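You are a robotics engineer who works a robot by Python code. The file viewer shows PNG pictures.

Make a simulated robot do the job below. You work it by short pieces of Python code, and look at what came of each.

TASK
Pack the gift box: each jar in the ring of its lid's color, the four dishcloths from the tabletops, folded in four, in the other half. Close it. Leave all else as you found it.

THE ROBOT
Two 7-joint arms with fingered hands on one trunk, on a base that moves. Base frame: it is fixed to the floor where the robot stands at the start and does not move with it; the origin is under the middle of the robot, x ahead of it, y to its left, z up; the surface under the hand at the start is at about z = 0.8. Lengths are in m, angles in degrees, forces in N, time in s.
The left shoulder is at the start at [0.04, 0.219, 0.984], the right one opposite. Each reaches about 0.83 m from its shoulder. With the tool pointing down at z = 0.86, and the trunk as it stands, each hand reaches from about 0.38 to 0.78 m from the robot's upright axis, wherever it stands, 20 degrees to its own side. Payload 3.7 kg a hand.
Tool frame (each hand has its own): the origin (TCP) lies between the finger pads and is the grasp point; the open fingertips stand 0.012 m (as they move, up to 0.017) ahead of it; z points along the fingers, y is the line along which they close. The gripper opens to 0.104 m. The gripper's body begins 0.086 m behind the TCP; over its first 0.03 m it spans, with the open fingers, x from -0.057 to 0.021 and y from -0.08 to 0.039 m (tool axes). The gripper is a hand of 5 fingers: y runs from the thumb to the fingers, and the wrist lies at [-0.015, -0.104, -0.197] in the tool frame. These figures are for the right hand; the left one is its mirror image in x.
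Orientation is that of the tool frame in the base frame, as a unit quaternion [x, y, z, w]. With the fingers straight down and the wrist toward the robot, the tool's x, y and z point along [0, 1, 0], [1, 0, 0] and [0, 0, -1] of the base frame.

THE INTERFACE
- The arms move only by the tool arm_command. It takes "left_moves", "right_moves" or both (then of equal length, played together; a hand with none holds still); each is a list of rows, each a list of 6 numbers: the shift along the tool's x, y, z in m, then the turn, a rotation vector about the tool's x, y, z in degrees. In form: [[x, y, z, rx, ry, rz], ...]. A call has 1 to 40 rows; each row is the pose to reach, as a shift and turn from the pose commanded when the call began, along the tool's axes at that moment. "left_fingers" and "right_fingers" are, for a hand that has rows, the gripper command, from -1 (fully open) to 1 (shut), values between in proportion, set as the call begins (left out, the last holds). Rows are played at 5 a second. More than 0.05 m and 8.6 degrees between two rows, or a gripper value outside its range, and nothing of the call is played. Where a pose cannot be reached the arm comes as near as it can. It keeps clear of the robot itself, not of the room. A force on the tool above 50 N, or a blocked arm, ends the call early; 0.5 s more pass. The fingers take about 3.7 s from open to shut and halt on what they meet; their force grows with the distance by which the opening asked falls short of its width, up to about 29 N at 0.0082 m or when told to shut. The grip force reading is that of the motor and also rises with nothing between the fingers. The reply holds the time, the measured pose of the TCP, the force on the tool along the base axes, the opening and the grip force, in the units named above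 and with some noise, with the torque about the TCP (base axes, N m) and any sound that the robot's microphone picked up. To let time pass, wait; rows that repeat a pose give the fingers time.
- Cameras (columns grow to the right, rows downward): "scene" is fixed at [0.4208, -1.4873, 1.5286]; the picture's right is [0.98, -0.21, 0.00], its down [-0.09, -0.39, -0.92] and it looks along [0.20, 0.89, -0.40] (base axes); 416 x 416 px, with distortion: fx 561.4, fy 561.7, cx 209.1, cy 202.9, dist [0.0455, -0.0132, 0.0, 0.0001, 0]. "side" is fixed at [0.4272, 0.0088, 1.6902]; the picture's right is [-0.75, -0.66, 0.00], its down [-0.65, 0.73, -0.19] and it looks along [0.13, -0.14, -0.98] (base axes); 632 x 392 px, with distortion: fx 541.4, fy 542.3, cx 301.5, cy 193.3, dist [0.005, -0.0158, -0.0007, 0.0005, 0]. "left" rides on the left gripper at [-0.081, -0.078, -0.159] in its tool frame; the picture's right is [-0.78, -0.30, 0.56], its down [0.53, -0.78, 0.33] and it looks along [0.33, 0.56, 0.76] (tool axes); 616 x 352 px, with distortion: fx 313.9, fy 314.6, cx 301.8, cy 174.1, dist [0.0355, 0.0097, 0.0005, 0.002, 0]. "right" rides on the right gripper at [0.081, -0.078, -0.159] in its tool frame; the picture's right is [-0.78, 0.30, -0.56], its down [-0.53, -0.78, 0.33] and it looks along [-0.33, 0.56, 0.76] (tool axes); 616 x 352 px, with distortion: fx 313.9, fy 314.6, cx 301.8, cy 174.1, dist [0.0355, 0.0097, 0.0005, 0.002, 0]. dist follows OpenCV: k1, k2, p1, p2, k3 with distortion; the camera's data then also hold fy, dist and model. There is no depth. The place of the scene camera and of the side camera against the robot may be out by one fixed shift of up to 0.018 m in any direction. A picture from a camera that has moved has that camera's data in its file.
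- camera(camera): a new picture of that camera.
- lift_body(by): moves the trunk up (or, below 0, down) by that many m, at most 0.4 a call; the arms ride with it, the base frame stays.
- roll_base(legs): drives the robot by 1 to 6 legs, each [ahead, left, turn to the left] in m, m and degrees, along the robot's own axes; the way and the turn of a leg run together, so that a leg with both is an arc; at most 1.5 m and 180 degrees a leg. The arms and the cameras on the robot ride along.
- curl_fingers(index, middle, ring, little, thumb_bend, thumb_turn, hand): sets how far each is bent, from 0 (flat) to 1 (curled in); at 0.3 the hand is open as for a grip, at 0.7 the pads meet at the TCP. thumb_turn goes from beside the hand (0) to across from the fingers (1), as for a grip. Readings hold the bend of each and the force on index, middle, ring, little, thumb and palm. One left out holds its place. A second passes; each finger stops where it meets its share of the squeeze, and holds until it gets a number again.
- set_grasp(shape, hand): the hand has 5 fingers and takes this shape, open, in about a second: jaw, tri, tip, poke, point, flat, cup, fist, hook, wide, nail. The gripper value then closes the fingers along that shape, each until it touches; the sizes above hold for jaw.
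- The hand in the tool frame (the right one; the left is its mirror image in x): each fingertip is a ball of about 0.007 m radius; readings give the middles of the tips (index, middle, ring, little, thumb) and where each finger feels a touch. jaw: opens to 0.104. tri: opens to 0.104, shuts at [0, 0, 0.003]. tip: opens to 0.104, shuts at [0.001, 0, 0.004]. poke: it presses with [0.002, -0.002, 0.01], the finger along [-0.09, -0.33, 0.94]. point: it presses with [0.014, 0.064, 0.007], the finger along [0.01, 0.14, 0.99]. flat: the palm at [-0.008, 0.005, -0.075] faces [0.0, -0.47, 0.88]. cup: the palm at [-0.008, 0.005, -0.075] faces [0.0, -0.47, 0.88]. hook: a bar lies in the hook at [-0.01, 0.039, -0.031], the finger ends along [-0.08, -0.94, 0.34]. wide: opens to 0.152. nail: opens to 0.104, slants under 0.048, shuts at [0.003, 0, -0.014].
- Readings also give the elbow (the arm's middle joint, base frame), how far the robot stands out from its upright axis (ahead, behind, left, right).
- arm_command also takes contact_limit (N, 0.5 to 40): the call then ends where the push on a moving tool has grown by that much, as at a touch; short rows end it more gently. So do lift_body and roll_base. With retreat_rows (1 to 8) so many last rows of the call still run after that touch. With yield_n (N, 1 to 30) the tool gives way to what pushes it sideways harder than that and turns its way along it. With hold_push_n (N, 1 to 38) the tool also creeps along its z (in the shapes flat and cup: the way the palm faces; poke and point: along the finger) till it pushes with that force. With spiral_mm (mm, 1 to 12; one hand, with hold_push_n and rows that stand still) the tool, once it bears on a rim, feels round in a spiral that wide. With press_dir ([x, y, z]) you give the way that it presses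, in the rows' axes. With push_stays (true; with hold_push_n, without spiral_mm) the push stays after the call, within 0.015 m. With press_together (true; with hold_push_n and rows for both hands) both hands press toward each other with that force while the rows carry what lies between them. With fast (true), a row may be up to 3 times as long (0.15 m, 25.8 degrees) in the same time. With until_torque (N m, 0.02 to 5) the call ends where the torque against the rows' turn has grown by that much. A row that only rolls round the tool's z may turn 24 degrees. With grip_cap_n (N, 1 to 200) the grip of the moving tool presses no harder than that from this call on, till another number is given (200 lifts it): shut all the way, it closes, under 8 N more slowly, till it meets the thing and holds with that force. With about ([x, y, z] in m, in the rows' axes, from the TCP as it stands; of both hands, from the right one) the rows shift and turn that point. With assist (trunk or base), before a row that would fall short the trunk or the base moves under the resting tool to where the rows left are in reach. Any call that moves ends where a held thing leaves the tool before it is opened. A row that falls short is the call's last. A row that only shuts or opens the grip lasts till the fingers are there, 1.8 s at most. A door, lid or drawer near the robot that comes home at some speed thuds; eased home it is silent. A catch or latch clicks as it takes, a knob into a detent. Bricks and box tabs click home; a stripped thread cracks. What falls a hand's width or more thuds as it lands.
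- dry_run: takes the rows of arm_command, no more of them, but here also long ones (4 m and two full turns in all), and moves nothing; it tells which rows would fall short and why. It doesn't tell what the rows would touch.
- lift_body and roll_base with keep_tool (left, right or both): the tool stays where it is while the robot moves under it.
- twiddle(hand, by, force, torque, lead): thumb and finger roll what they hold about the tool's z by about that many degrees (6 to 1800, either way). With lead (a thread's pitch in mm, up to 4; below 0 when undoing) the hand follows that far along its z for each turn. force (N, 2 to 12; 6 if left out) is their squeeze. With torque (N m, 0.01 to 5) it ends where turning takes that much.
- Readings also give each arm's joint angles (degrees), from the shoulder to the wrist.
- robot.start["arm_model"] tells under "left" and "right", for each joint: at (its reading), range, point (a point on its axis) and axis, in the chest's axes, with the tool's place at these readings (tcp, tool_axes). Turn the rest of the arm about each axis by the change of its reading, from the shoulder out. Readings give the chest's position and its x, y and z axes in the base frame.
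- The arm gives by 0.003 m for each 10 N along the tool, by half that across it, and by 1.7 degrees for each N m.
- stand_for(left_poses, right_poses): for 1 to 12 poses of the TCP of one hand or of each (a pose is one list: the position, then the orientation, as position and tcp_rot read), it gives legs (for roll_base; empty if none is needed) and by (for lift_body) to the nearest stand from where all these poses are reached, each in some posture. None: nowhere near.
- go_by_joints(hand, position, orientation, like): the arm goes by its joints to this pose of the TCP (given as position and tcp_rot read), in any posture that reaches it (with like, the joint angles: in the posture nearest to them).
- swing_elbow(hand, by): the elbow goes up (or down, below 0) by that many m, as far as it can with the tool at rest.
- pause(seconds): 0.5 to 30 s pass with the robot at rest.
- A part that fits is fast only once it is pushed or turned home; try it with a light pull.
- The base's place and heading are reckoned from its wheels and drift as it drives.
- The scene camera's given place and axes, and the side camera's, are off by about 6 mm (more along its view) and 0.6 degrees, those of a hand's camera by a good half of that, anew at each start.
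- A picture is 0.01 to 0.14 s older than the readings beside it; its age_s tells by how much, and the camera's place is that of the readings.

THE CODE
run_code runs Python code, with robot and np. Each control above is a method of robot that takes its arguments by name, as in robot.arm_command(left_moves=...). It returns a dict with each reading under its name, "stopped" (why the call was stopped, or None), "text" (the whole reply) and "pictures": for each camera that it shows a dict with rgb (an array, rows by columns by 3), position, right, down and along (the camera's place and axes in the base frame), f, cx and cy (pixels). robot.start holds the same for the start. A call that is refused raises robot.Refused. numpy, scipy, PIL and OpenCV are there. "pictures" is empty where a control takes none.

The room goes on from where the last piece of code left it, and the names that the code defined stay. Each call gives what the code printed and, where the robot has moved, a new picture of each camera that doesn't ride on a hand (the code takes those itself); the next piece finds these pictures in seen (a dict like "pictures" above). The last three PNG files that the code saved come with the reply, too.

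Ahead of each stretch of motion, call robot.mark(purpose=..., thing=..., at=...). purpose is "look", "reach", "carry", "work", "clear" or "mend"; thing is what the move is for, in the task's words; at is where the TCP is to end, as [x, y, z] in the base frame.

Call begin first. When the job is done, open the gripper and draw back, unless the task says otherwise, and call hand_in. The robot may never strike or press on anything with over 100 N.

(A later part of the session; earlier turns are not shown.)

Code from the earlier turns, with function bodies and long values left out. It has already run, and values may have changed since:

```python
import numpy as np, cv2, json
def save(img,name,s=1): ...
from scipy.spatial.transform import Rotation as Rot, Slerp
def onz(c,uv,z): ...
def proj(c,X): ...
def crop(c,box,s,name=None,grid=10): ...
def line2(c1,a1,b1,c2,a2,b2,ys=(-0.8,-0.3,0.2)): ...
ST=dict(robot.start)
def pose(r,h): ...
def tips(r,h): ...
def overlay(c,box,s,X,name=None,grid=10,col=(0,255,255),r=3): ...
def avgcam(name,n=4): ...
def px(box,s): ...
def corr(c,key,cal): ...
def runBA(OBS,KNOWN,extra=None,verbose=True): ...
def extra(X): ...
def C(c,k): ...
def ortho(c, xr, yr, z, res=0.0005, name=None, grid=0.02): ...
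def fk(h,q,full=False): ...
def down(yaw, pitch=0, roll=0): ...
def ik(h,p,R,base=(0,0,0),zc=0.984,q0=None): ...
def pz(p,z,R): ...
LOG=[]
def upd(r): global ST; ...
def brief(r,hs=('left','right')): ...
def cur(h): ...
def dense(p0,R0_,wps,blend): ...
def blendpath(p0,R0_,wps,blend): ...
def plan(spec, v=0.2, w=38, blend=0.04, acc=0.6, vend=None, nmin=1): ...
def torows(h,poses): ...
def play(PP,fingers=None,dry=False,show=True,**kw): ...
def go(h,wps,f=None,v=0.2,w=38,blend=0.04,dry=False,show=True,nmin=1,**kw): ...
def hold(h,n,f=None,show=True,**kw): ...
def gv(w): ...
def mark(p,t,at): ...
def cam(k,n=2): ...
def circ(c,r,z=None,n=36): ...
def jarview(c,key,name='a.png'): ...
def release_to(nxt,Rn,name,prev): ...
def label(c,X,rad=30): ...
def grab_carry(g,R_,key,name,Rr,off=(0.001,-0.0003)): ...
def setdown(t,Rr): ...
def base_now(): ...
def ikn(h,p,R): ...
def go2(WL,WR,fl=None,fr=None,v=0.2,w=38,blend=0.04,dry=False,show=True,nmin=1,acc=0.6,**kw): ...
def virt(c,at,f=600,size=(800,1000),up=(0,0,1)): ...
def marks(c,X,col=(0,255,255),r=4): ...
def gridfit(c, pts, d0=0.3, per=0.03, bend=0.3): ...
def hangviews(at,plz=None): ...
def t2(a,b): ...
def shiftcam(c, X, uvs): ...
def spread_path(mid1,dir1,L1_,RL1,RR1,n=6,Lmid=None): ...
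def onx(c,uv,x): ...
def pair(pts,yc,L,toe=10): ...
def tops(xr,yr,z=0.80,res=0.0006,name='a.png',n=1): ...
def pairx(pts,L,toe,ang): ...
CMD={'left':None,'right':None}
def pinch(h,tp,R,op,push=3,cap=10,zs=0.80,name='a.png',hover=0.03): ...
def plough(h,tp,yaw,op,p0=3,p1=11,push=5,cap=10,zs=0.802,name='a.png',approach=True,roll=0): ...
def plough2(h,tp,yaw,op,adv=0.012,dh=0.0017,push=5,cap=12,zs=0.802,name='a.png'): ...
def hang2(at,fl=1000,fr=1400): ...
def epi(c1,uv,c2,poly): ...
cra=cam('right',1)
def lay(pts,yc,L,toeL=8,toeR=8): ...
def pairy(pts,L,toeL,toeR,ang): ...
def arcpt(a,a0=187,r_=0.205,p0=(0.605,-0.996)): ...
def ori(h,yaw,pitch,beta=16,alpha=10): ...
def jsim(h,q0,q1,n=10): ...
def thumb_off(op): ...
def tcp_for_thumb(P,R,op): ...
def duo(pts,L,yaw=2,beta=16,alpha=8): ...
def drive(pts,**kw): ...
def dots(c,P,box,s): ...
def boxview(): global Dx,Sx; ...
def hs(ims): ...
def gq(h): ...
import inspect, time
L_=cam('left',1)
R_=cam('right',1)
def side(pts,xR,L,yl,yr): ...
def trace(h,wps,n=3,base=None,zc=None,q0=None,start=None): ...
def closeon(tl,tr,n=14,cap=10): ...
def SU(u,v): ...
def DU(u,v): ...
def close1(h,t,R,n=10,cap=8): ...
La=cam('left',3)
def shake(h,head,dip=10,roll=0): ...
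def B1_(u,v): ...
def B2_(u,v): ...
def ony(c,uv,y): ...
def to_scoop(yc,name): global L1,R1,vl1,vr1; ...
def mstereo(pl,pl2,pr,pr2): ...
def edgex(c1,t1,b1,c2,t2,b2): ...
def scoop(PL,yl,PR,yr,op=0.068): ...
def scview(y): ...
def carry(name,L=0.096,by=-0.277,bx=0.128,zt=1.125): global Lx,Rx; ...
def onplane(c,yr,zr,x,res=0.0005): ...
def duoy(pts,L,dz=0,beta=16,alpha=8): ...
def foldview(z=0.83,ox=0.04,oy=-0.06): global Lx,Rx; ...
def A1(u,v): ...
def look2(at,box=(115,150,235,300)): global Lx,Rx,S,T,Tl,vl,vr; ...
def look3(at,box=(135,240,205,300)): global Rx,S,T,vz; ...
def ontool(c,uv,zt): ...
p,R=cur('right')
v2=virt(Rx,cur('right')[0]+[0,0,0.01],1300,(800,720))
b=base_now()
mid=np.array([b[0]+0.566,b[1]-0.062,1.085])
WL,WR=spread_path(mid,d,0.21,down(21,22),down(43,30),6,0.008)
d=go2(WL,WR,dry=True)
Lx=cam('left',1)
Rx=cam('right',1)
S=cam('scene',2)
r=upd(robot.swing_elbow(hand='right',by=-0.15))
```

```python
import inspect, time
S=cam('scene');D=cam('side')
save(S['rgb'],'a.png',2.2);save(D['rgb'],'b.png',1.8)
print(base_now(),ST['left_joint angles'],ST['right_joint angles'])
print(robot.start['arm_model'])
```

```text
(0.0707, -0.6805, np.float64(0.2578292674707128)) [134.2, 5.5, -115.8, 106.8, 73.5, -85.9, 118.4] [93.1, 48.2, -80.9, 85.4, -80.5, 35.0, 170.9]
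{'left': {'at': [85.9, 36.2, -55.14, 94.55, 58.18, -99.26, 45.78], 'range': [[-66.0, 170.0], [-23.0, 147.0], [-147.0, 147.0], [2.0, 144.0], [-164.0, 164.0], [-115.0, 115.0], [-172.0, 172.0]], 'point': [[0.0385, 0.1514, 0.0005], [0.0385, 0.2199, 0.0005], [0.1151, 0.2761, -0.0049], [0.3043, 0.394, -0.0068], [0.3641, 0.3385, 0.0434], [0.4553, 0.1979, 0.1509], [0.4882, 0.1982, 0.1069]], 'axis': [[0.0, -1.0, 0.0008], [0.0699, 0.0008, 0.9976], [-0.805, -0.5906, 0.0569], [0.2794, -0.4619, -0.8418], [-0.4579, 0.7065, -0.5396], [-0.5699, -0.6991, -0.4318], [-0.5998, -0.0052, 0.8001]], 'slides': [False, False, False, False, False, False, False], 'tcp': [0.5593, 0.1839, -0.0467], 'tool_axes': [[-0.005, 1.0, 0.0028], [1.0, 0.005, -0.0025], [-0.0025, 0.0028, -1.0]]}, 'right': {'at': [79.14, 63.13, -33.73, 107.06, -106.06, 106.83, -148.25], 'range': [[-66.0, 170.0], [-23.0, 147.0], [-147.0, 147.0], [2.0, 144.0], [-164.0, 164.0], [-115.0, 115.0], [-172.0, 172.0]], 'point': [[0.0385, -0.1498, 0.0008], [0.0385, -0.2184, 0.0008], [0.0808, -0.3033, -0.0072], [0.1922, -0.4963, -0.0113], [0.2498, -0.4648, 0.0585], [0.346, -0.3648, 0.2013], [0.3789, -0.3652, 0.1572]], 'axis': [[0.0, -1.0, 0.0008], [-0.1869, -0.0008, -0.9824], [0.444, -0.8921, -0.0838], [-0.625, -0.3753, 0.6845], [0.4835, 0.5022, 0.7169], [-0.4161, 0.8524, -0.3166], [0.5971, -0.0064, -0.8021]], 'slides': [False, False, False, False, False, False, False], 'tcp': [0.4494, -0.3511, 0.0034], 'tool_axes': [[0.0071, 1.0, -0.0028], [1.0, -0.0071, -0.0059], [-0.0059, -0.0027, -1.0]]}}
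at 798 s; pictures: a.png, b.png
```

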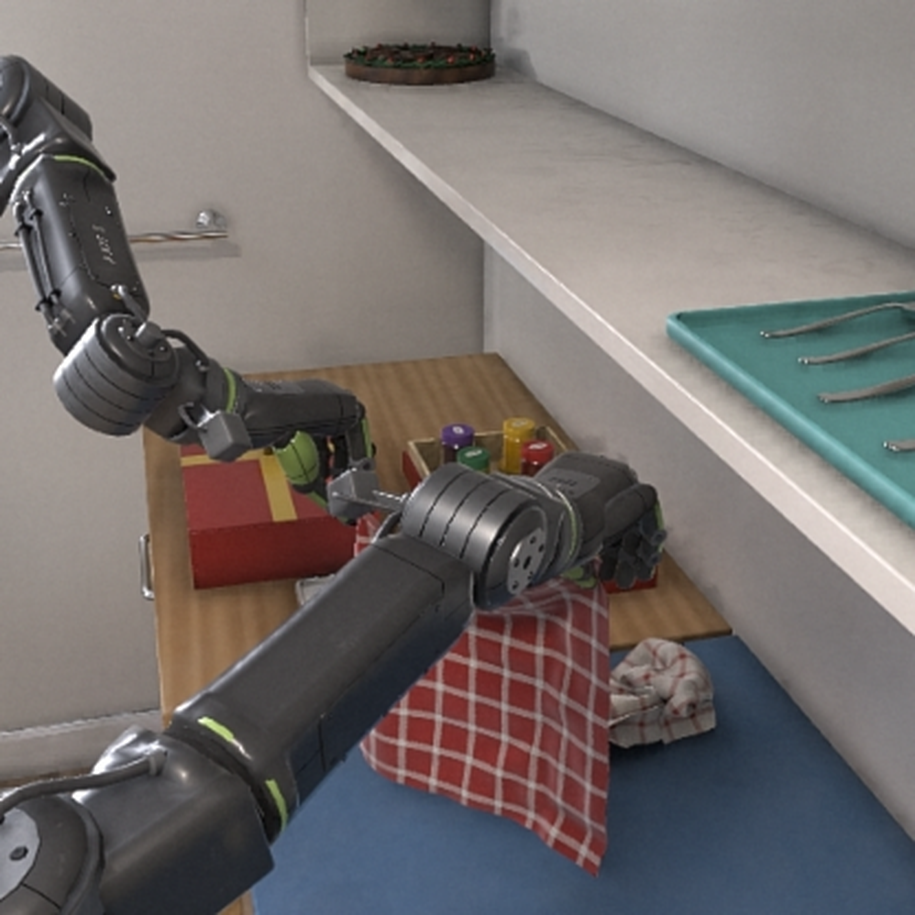

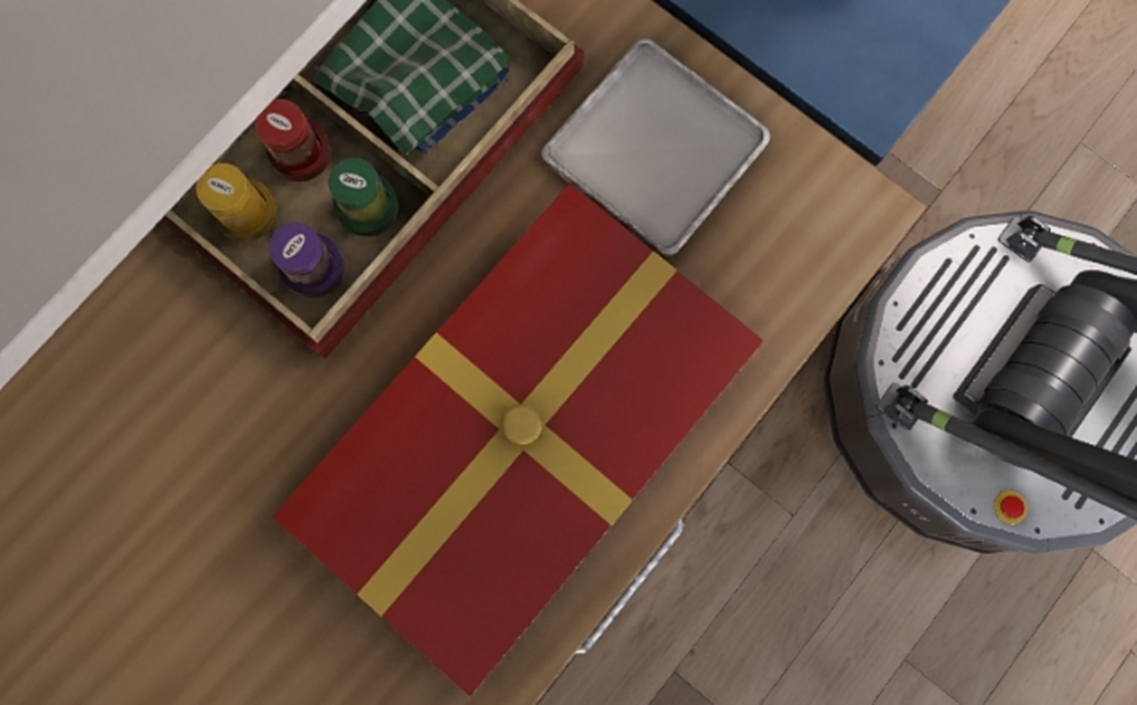

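```python
def sidem(pts,xL,L,yl,yr):
    WL=[];WR=[]
    for y,z,pn,pf in pts:
        WL.append(((xL,y,z),down(yl,pn)));WR.append(((xL+L,y,z),down(yr,pf)))
    return WL,WR
B=(0.14,-1.10,49);b0=base_now()
def moved(h,B):
    p,R=cur(h);dR=Rot.from_euler('z',B[2]-b0[2],degrees=True)
    return dR.apply(p-[b0[0],b0[1],0])+[B[0],B[1],0],dR*R
by=B[1]
pts=[(by+0.408,1.085,22,33),(by+0.42,1.07,22,33),(by+0.40,1.047,20,32),(by+0.345,0.997,16,26),(by+0.285,0.947,10,16),(by+0.225,0.902,4,6),
     (by+0.296,0.915,0,2),(by+0.37,0.89,-4,-4),(by+0.41,0.823,-8,-8)]
WL,WR=sidem(pts,0.448,0.222,70,92)
for h,W in (('left',WL),('right',WR)):
    s=moved(h,B);print(s[0]);trace(h,W,4,base=B,start=s)
print(ST['text'])
print([ (i,l.get('time_s')) for i,l in enumerate(LOG)][-5:])
```

```text
[ 0.4542 -0.7146  1.085 ]
left [ 0.448 -0.692  1.085] [ 134.    8. -118.  107.   72.  -84.  116.] 0 [ 0.13 -0.73  1.34]
left [ 0.448 -0.68   1.07 ] [ 132.    9. -120.  107.   70.  -83.  117.] 0 [ 0.13 -0.72  1.34]
left [ 0.448 -0.7    1.047] [ 130.    7. -119.  108.   71.  -83.  121.] 0 [ 0.15 -0.73  1.33]
left [ 0.448 -0.755  0.997] [ 126.    0. -117.  110.   73.  -86.  129.] 0 [ 0.18 -0.74  1.31]
left [ 0.448 -0.815  0.947] [ 120.   -7. -116.  109.   76.  -86.  136.] 0 [ 0.22 -0.76  1.28]
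left [ 0.448 -0.875  0.902] [ 115.  -14. -114.  106.   78.  -86.  140.] 0 [ 0.25 -0.78  1.25]
left [ 0.448 -0.804  0.915] [ 115.   -2. -117.  106.   77.  -80.  129.] 0 [ 0.21 -0.73  1.26]
left [ 0.448 -0.73   0.89 ] [ 111.    7. -121.  100.   74.  -72.  118.] 0 [ 0.18 -0.69  1.24]
left [ 0.448 -0.69   0.823] [ 102.   10. -125.   92.   71.  -64.  111.] 0 [ 0.17 -0.67  1.19]
[ 0.6654 -0.7165  1.084 ]
right [ 0.67  -0.692  1.085] [ 92.  45. -81.  80. -77.  31. 166.] 0 [ 0.64 -1.17  1.14]
right [ 0.67 -0.68  1.07] [ 90.  43. -81.  78. -77.  30. 165.] 0 [ 0.64 -1.16  1.13]
right [ 0.67  -0.7    1.047] [ 88.  46. -81.  83. -79.  29. 165.] 0 [ 0.65 -1.18  1.13]
right [ 0.67  -0.755  0.997] [ 86.  54. -84.  91. -80.  30. 167.] 0 [ 0.65 -1.22  1.12]
right [ 0.67  -0.815  0.947] [ 85.  61. -88.  97. -83.  36. 168.] 0 [ 0.64 -1.26  1.12]
right [ 0.67  -0.875  0.902] [ 85.  66. -92. 101. -85.  42. 168.] 0 [ 0.64 -1.29  1.12]
right [ 0.67  -0.804  0.915] [ 103.   49. -114.   88.  -74.   38.  169.] 0 [ 0.64 -1.2   1.17]
right [ 0.67 -0.73  0.89] [  97.   31. -111.   66.  -69.   44.  165.] 0 [ 0.63 -1.1   1.16]
right [ 0.67  -0.69   0.823] [  87.   17. -109.   43.  -65.   47.  156.] 0 [ 0.59 -1.03  1.11]
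time_s: 795.7
left_position: [0.5679, -0.6626, 1.0844]
left_tcp_rot: [0.555, 0.809, 0.16, 0.109]
left_wrist_force: [0.0, -1.8, -0.6]
left_moment: [0.2, -0.07, 0.21]
left_gripper_width: 0.0
left_finger_force: 8.0
left_shape: jaw
left_bend: [0.69, 0.72, 0.72, 0.72, 0.7, 1.0]
left_finger forces: [0.0, 0.0, 0.1, 0.1, 0.0, 0.1]
left_fingertips: [[-0.0059, 0.0033, 0.0043], [0.0114, -0.0004, 0.0045], [0.0272, 0.0, 0.0002], [0.0421, 0.0007, -0.0127], [-0.0008, -0.0081, 0.0036]]
left_joint angles: [134.2, 5.5, -115.8, 106.8, 73.5, -85.9, 118.4]
left_elbow: [0.3409, -0.4462, 1.3459]
right_position: [0.7055, -0.8226, 1.084]
right_tcp_rot: [0.385, 0.886, 0.237, 0.103]
right_wrist_force: [0.1, 0.2, -0.2]
right_moment: [0.01, 0.01, -0.01]
right_gripper_width: 0.0
right_finger_force: 7.6
right_shape: jaw
right_bend: [0.68, 0.71, 0.72, 0.72, 0.7, 1.0]
right_finger forces: [0.0, 0.0, 0.1, 0.0, 0.0, 0.0]
right_fingertips: [[0.0068, 0.0049, 0.0042], [-0.0105, 0.0017, 0.0045], [-0.0278, 0.0003, -0.0002], [-0.0421, 0.0025, -0.0126], [-0.0008, -0.006, 0.0041]]
right_joint angles: [93.1, 48.2, -80.9, 85.4, -80.5, 35.0, 170.9]
right_elbow: [0.3359, -1.1199, 1.1459]
trunk travel left (down, up): [-0.368, 0.103]
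robot x, y, heading: [0.0687, -0.6794, 0.5]
stands out: [0.67, 0.36, 0.3, 0.51]
chest position: [0.0707, -0.6805, 1.1304]
chest axes: [[1.0, 0.0045, -0.0024], [-0.0045, 1.0, 0.0013], [0.0024, -0.0013, 1.0]]
stops so far: 1
[(239, 775.4), (240, 780.6), (241, 784.5), (242, 790.9), (243, 795.7)]
at 798 s; pictures: none, as the robot has not moved
```

```python
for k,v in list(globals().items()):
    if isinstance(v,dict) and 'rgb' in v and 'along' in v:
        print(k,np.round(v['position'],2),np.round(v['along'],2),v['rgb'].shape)
Lx=cam('left',1);Rx=cam('right',1)
save(np.vstack([Lx['rgb'],Rx['rgb']]),'b.png',1.6)
save(np.vstack([robot.start['pictures'][k]['rgb'] for k in ('left','right')]),'a.png',1.6) if 'left' in robot.start['pictures'] else print(robot.start['pictures'].keys())
```

```text
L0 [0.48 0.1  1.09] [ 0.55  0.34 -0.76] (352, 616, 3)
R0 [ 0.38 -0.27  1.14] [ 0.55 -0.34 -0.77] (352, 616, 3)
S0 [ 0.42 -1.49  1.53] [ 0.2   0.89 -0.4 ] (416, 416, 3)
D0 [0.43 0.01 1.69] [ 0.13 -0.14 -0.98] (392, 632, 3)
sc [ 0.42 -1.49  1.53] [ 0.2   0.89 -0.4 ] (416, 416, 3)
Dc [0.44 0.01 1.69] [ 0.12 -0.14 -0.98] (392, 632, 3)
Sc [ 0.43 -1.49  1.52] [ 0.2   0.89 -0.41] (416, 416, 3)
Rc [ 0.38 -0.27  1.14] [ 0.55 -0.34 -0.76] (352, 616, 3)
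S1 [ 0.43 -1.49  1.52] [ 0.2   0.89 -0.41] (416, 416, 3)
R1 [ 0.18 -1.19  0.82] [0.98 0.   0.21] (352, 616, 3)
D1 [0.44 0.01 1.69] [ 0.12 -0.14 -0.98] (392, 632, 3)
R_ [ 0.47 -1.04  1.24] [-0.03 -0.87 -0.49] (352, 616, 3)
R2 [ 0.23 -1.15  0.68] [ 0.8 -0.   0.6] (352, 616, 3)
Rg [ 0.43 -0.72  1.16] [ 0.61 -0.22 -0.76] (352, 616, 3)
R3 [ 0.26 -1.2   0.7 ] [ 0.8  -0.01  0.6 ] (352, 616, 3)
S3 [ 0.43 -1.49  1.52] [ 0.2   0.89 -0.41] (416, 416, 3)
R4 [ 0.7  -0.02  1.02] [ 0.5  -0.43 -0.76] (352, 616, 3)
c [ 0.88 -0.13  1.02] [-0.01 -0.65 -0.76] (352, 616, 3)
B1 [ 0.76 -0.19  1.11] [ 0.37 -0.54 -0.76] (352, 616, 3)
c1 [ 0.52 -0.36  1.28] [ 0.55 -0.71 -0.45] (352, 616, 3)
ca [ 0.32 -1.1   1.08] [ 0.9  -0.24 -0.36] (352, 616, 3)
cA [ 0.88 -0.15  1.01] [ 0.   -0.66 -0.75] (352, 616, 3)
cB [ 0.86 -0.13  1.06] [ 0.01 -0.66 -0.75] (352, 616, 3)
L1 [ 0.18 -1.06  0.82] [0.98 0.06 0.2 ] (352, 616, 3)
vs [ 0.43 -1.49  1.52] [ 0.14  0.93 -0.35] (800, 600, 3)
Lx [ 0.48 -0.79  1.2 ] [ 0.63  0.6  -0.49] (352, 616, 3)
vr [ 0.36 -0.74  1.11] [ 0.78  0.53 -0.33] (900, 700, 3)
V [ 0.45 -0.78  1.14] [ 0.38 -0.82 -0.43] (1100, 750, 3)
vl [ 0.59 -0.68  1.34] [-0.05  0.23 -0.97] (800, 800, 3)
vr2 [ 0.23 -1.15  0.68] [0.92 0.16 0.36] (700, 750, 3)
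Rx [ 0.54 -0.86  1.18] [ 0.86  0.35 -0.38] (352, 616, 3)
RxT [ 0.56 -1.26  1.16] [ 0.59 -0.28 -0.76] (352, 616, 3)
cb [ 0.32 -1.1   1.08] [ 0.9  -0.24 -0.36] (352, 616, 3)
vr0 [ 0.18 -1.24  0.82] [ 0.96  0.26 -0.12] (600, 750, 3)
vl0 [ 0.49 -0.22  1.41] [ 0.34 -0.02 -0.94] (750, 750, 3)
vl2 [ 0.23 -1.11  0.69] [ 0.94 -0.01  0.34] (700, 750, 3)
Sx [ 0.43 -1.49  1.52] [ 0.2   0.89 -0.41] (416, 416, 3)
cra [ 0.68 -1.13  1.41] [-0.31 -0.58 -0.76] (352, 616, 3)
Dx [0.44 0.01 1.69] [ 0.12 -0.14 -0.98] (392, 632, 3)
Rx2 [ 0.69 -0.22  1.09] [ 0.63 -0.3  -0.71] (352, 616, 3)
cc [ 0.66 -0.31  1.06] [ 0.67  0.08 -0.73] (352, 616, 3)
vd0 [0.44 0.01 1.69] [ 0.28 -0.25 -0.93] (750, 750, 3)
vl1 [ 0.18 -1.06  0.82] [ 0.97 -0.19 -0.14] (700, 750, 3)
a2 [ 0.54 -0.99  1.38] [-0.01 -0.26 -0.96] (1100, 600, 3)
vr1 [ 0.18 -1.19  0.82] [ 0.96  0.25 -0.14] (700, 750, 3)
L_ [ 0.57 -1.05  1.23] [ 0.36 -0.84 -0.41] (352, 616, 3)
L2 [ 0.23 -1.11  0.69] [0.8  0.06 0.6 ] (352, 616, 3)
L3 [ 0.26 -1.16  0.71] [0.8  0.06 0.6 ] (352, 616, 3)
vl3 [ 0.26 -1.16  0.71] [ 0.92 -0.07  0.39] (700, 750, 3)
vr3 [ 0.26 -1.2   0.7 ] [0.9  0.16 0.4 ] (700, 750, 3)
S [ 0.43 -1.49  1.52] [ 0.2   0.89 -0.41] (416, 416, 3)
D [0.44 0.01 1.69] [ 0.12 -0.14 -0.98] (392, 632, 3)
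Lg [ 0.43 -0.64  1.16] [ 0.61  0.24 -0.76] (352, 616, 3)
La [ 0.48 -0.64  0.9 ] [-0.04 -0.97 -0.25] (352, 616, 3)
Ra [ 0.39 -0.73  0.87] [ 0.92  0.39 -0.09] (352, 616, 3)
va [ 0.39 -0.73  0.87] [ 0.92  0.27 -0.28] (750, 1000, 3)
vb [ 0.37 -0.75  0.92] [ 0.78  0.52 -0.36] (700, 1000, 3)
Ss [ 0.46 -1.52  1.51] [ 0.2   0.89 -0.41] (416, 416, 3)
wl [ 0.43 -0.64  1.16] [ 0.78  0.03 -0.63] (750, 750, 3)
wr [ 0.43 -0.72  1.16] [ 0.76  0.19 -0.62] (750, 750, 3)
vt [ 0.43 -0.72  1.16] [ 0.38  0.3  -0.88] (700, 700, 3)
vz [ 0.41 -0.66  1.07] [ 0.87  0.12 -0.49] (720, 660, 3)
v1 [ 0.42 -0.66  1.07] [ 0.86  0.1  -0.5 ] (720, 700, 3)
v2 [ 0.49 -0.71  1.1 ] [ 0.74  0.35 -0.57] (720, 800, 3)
at 798 s; pictures: b.png, a.png
```

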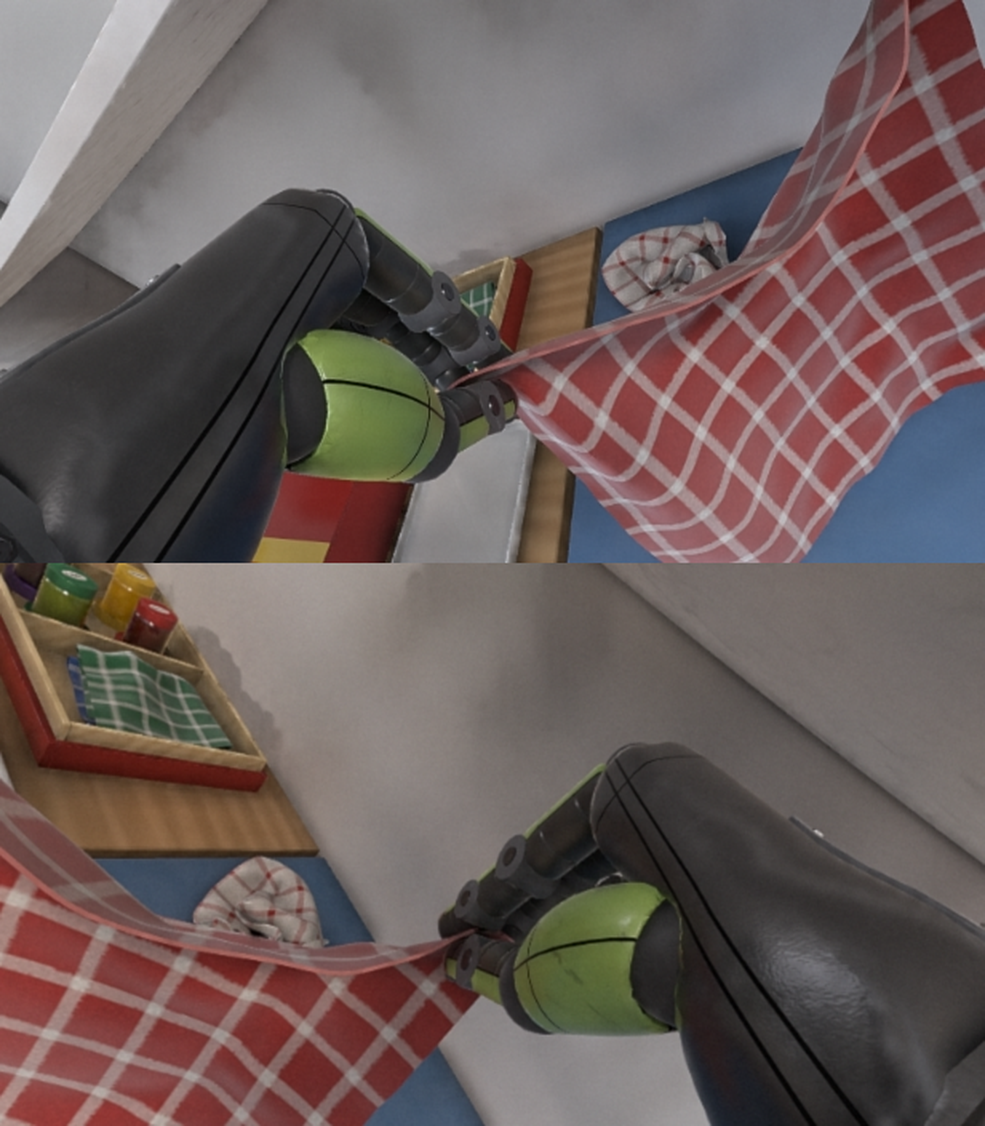

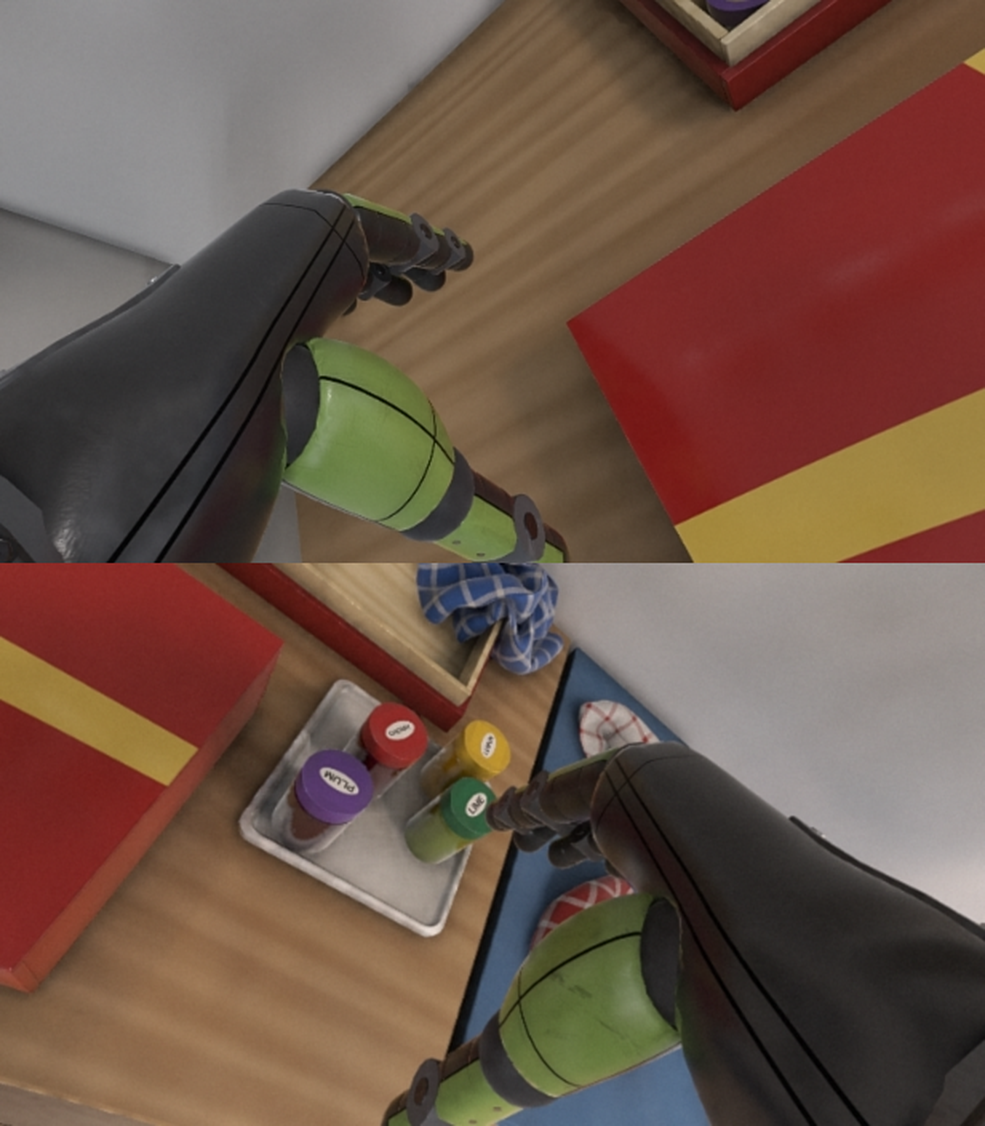

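```python
save(np.vstack([np.hstack([R_['rgb'],L_['rgb']]),np.hstack([La['rgb'],cra['rgb']])]),'a.png',1.3)
```

```text
at 798 s; pictures: a.png
```

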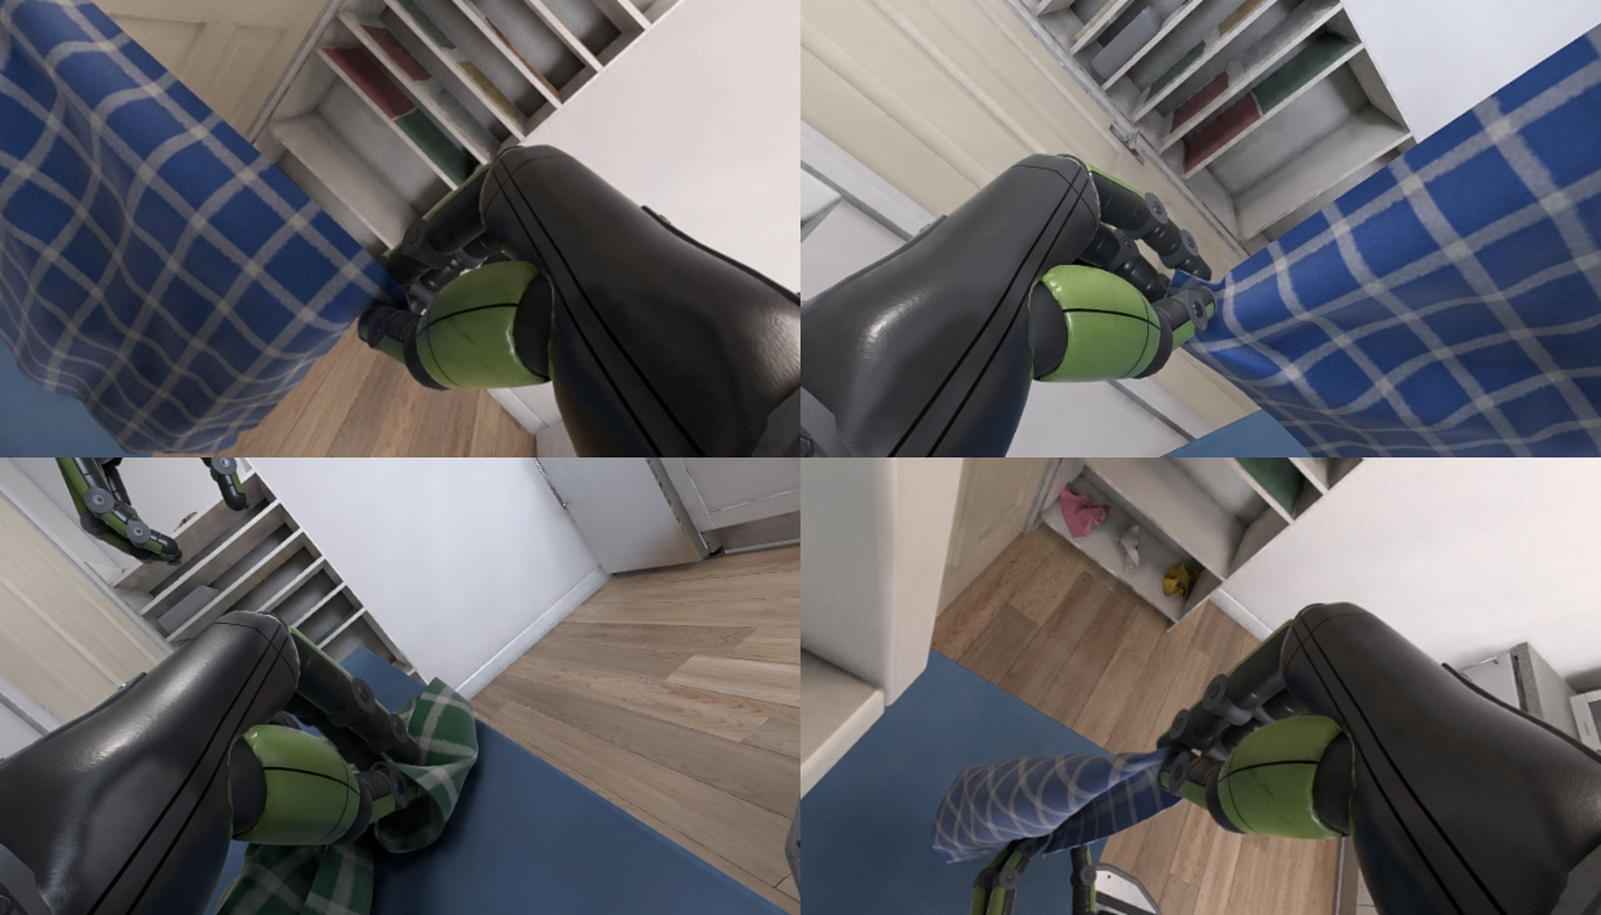

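```python
mark('carry','red dishcloth',[0.56,-0.71,1.085])
r=drive([(0.138,-1.10,49)])
print(gq('left'),gq('right'))
Lx,Rx=tops((0.36,0.86),(-0.95,-0.45),0.80,0.0007)
save(np.vstack([Lx['rgb'],Rx['rgb']]),'b.png',1.6)
S=cam('scene');save(S['rgb'],'c.png',2.2)
```

```text
t 801.4 stopped: None base [0.1389, -1.1124, 47.2] chest z 1.1304
  left [ 0.4679 -0.7383  1.0845] yaw 68.1 z [ 0.14  0.35 -0.93] F [1.4, -1.2, -0.9] w 0.0 gf 7.6 [0.1, 0.1, 0.0, 0.0, 0.1, 0.0] 
     q [134.2, 5.4, -115.8, 106.8, 73.5, -86.0, 118.4] elb [0.155, -0.757, 1.3459]
  right [ 0.6788 -0.7454  1.0844] yaw 90.3 z [-0.    0.51 -0.86] F [0.2, -0.1, -0.1] w 0.0 gf 7.9 [0.1, 0.1, 0.0, 0.0, 0.0, 0.0] 
     q [92.8, 48.4, -80.8, 85.6, -80.4, 34.3, 170.6] elb [0.645, -1.22, 1.145]
  >> stops so far: 1
{'dy': 0.0095, 'splay': 0.0162, 'di': 0.013, 'dm': 0.0126, 'gf': 7.6} {'dy': 0.0086, 'splay': 0.0178, 'di': 0.0136, 'dm': 0.0114, 'gf': 7.9}
at 803 s; pictures: scene, side, a.png, b.png, c.png
```

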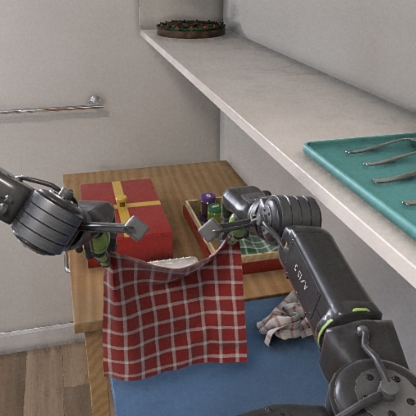

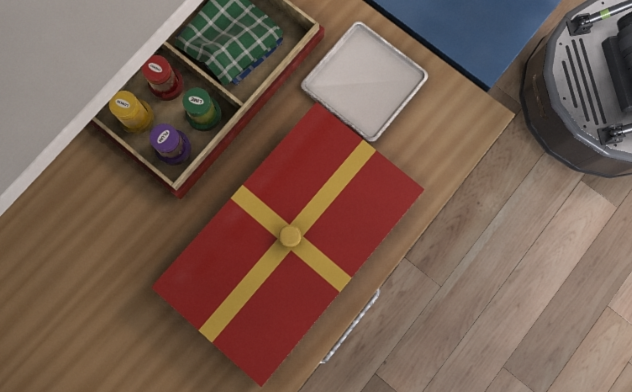

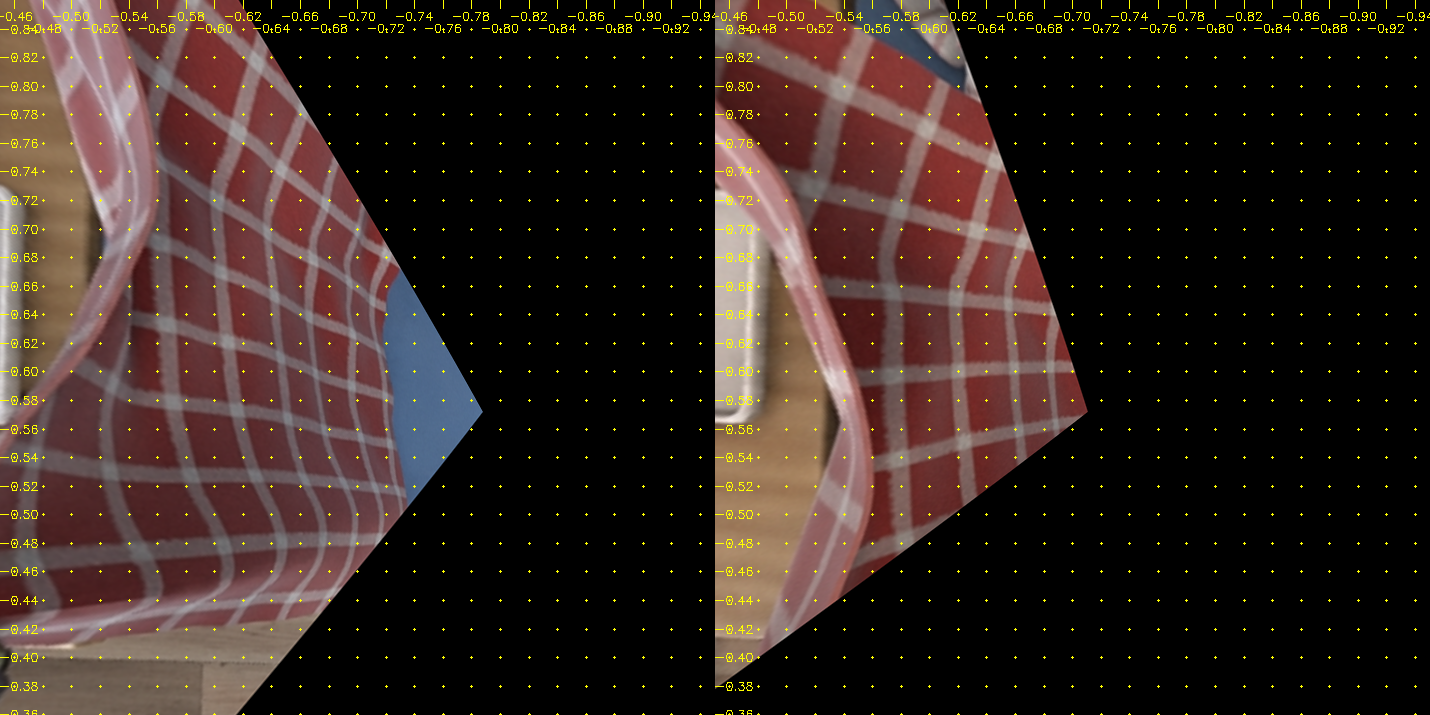

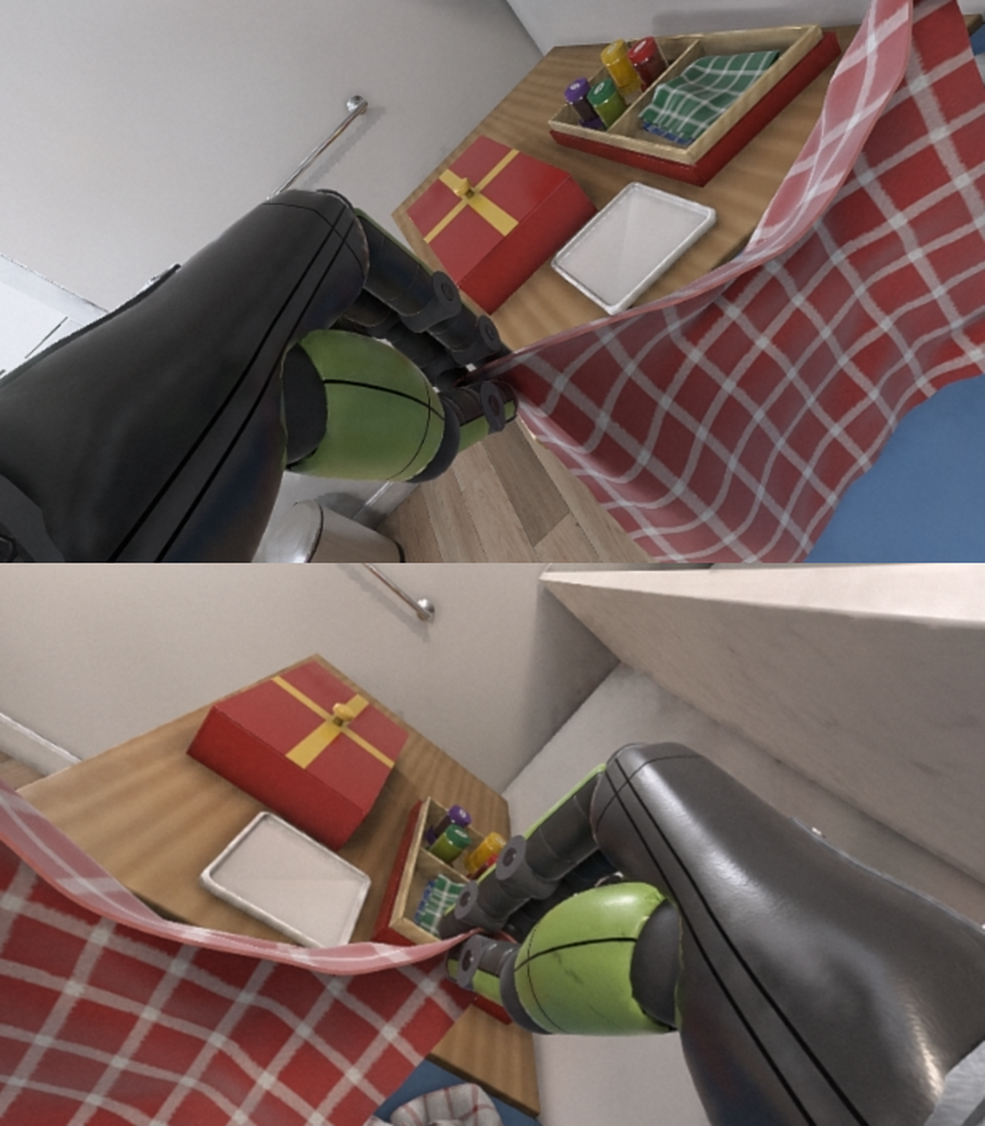

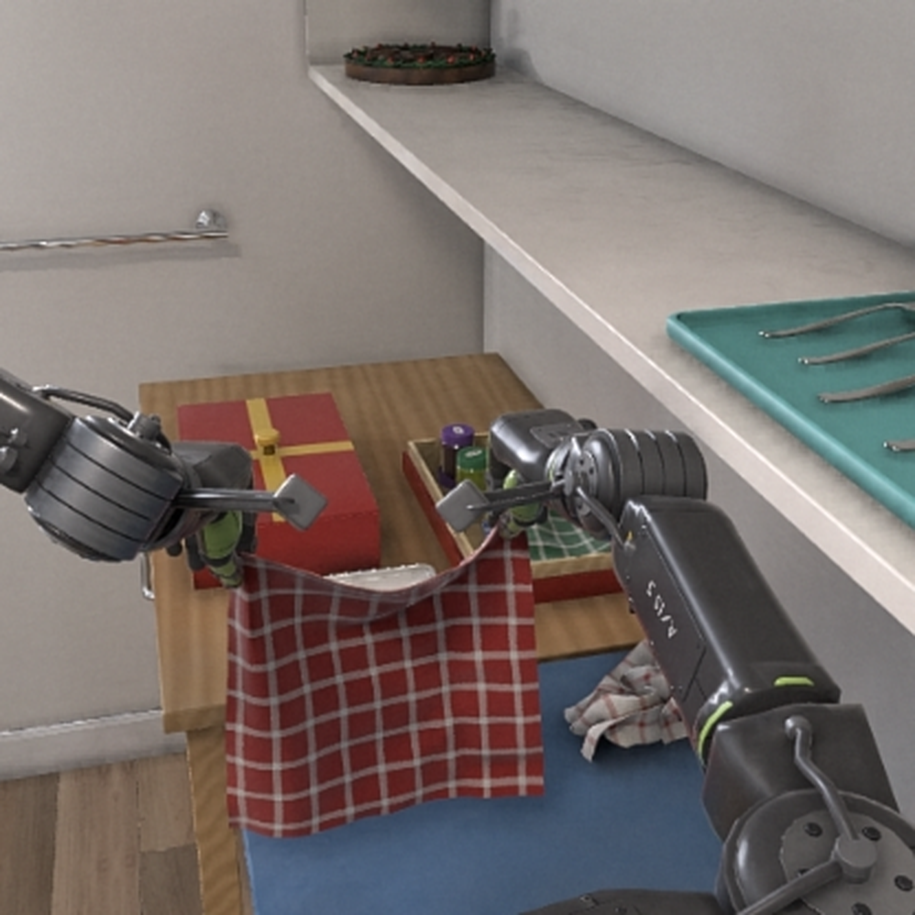

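```python
S=cam('scene',4)
save(np.hstack([crop(S,(90,230,140,290),10,None,10),crop(S,(200,215,250,275),10,None,10)]),'a.png')
save(crop(S,(80,310,270,416),7,None,10),'b.png')
for h in ('left','right'):
    print(h,cur(h)[0],proj(S,cur(h)[0]),[np.round(proj(S,t),1) for t in tips(ST,h)])
```

```text
left [ 0.4679 -0.7383  1.0845] [[123.0865 267.9636]] [array([[127.9, 268.2]]), array([[116.8, 269.3]]), array([[105.8, 266.7]]), array([[ 94.8, 260.3]]), array([[122. , 273.6]])]
right [ 0.6788 -0.7454  1.0844] [[257.6649 254.7451]] [array([[252.3, 254.8]]), array([[263.2, 254.5]]), array([[274.4, 252.5]]), array([[284.2, 246.3]]), array([[259.8, 258.8]])]
at 803 s; pictures: a.png, b.png
```

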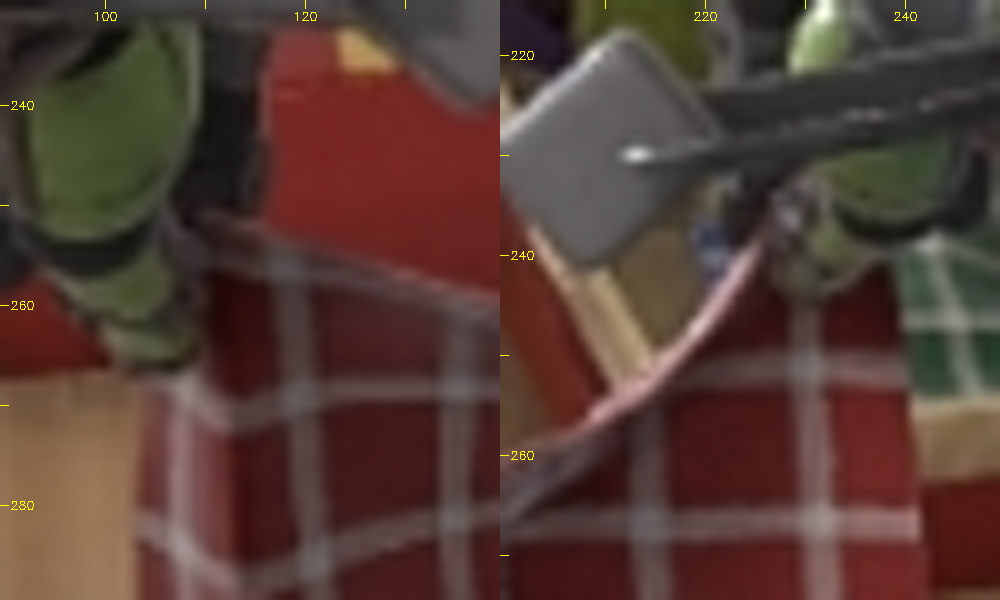

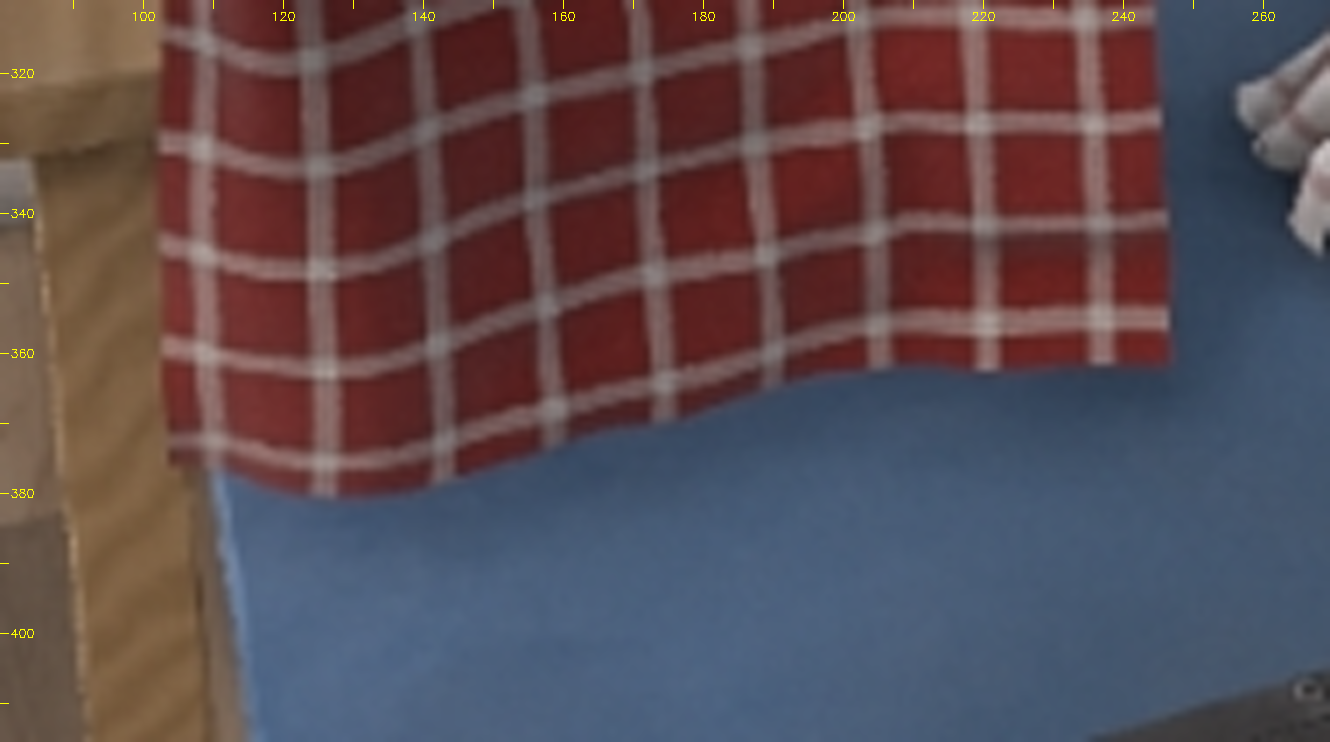

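```python
tl=tips(ST,'left')[4];tr=tips(ST,'right')[4]
fl_=onz(S,(105.5,262.5),tl[2]);fr_=onz(S,(231.5,240),tr[2])
print(tl,fl_,tl-fl_);print(tr,fr_,tr-fr_)
for u in [(110.3,378),(113,398),(115.8,415)]: print('edge',onz(S,u,0.80))
for u in [(103.7,376),(126,380.5),(190,364.5),(246.5,361.5)]: print('bottom',onz(S,u,0.825),ony(S,u,-0.675))
# hand-cam check on tray / table corner / lid
Lx=cam('left',2);Rx=cam('right',2)
save(np.hstack([ortho(Lx,(0.36,0.80),(-0.56,-0.2),0.80,0.0006,None,0.02),ortho(Rx,(0.36,0.80),(-0.56,-0.2),0.80,0.0006,None,0.02)]),'a.png')
D=cam('side',2);save(np.hstack([ortho(D,(0.32,0.76),(-0.50,-0.14),0.80,0.0006,None,0.02),ortho(S,(0.32,0.76),(-0.50,-0.14),0.80,0.0006,None,0.02)]),'b.png')
```

```text
[ 0.4655 -0.7441  1.0783] [ 0.443  -0.7048  1.0783] [ 0.0224 -0.0393  0.    ]
[ 0.6813 -0.7493  1.0789] [ 0.654  -0.678   1.0789] [ 0.0273 -0.0713  0.    ]
edge [ 0.4346 -0.6449  0.8   ]
edge [ 0.436  -0.6972  0.8   ]
edge [ 0.438  -0.7383  0.8   ]
bottom [ 0.4233 -0.6661  0.825 ] [ 0.4234 -0.675   0.8326]
bottom [ 0.4612 -0.6869  0.825 ] [ 0.4616 -0.675   0.8147]
bottom [ 0.58   -0.6714  0.825 ] [ 0.5794 -0.675   0.8281]
bottom [ 0.6841 -0.6868  0.825 ] [ 0.6878 -0.675   0.8147]
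at 803 s; pictures: a.png, b.png
```

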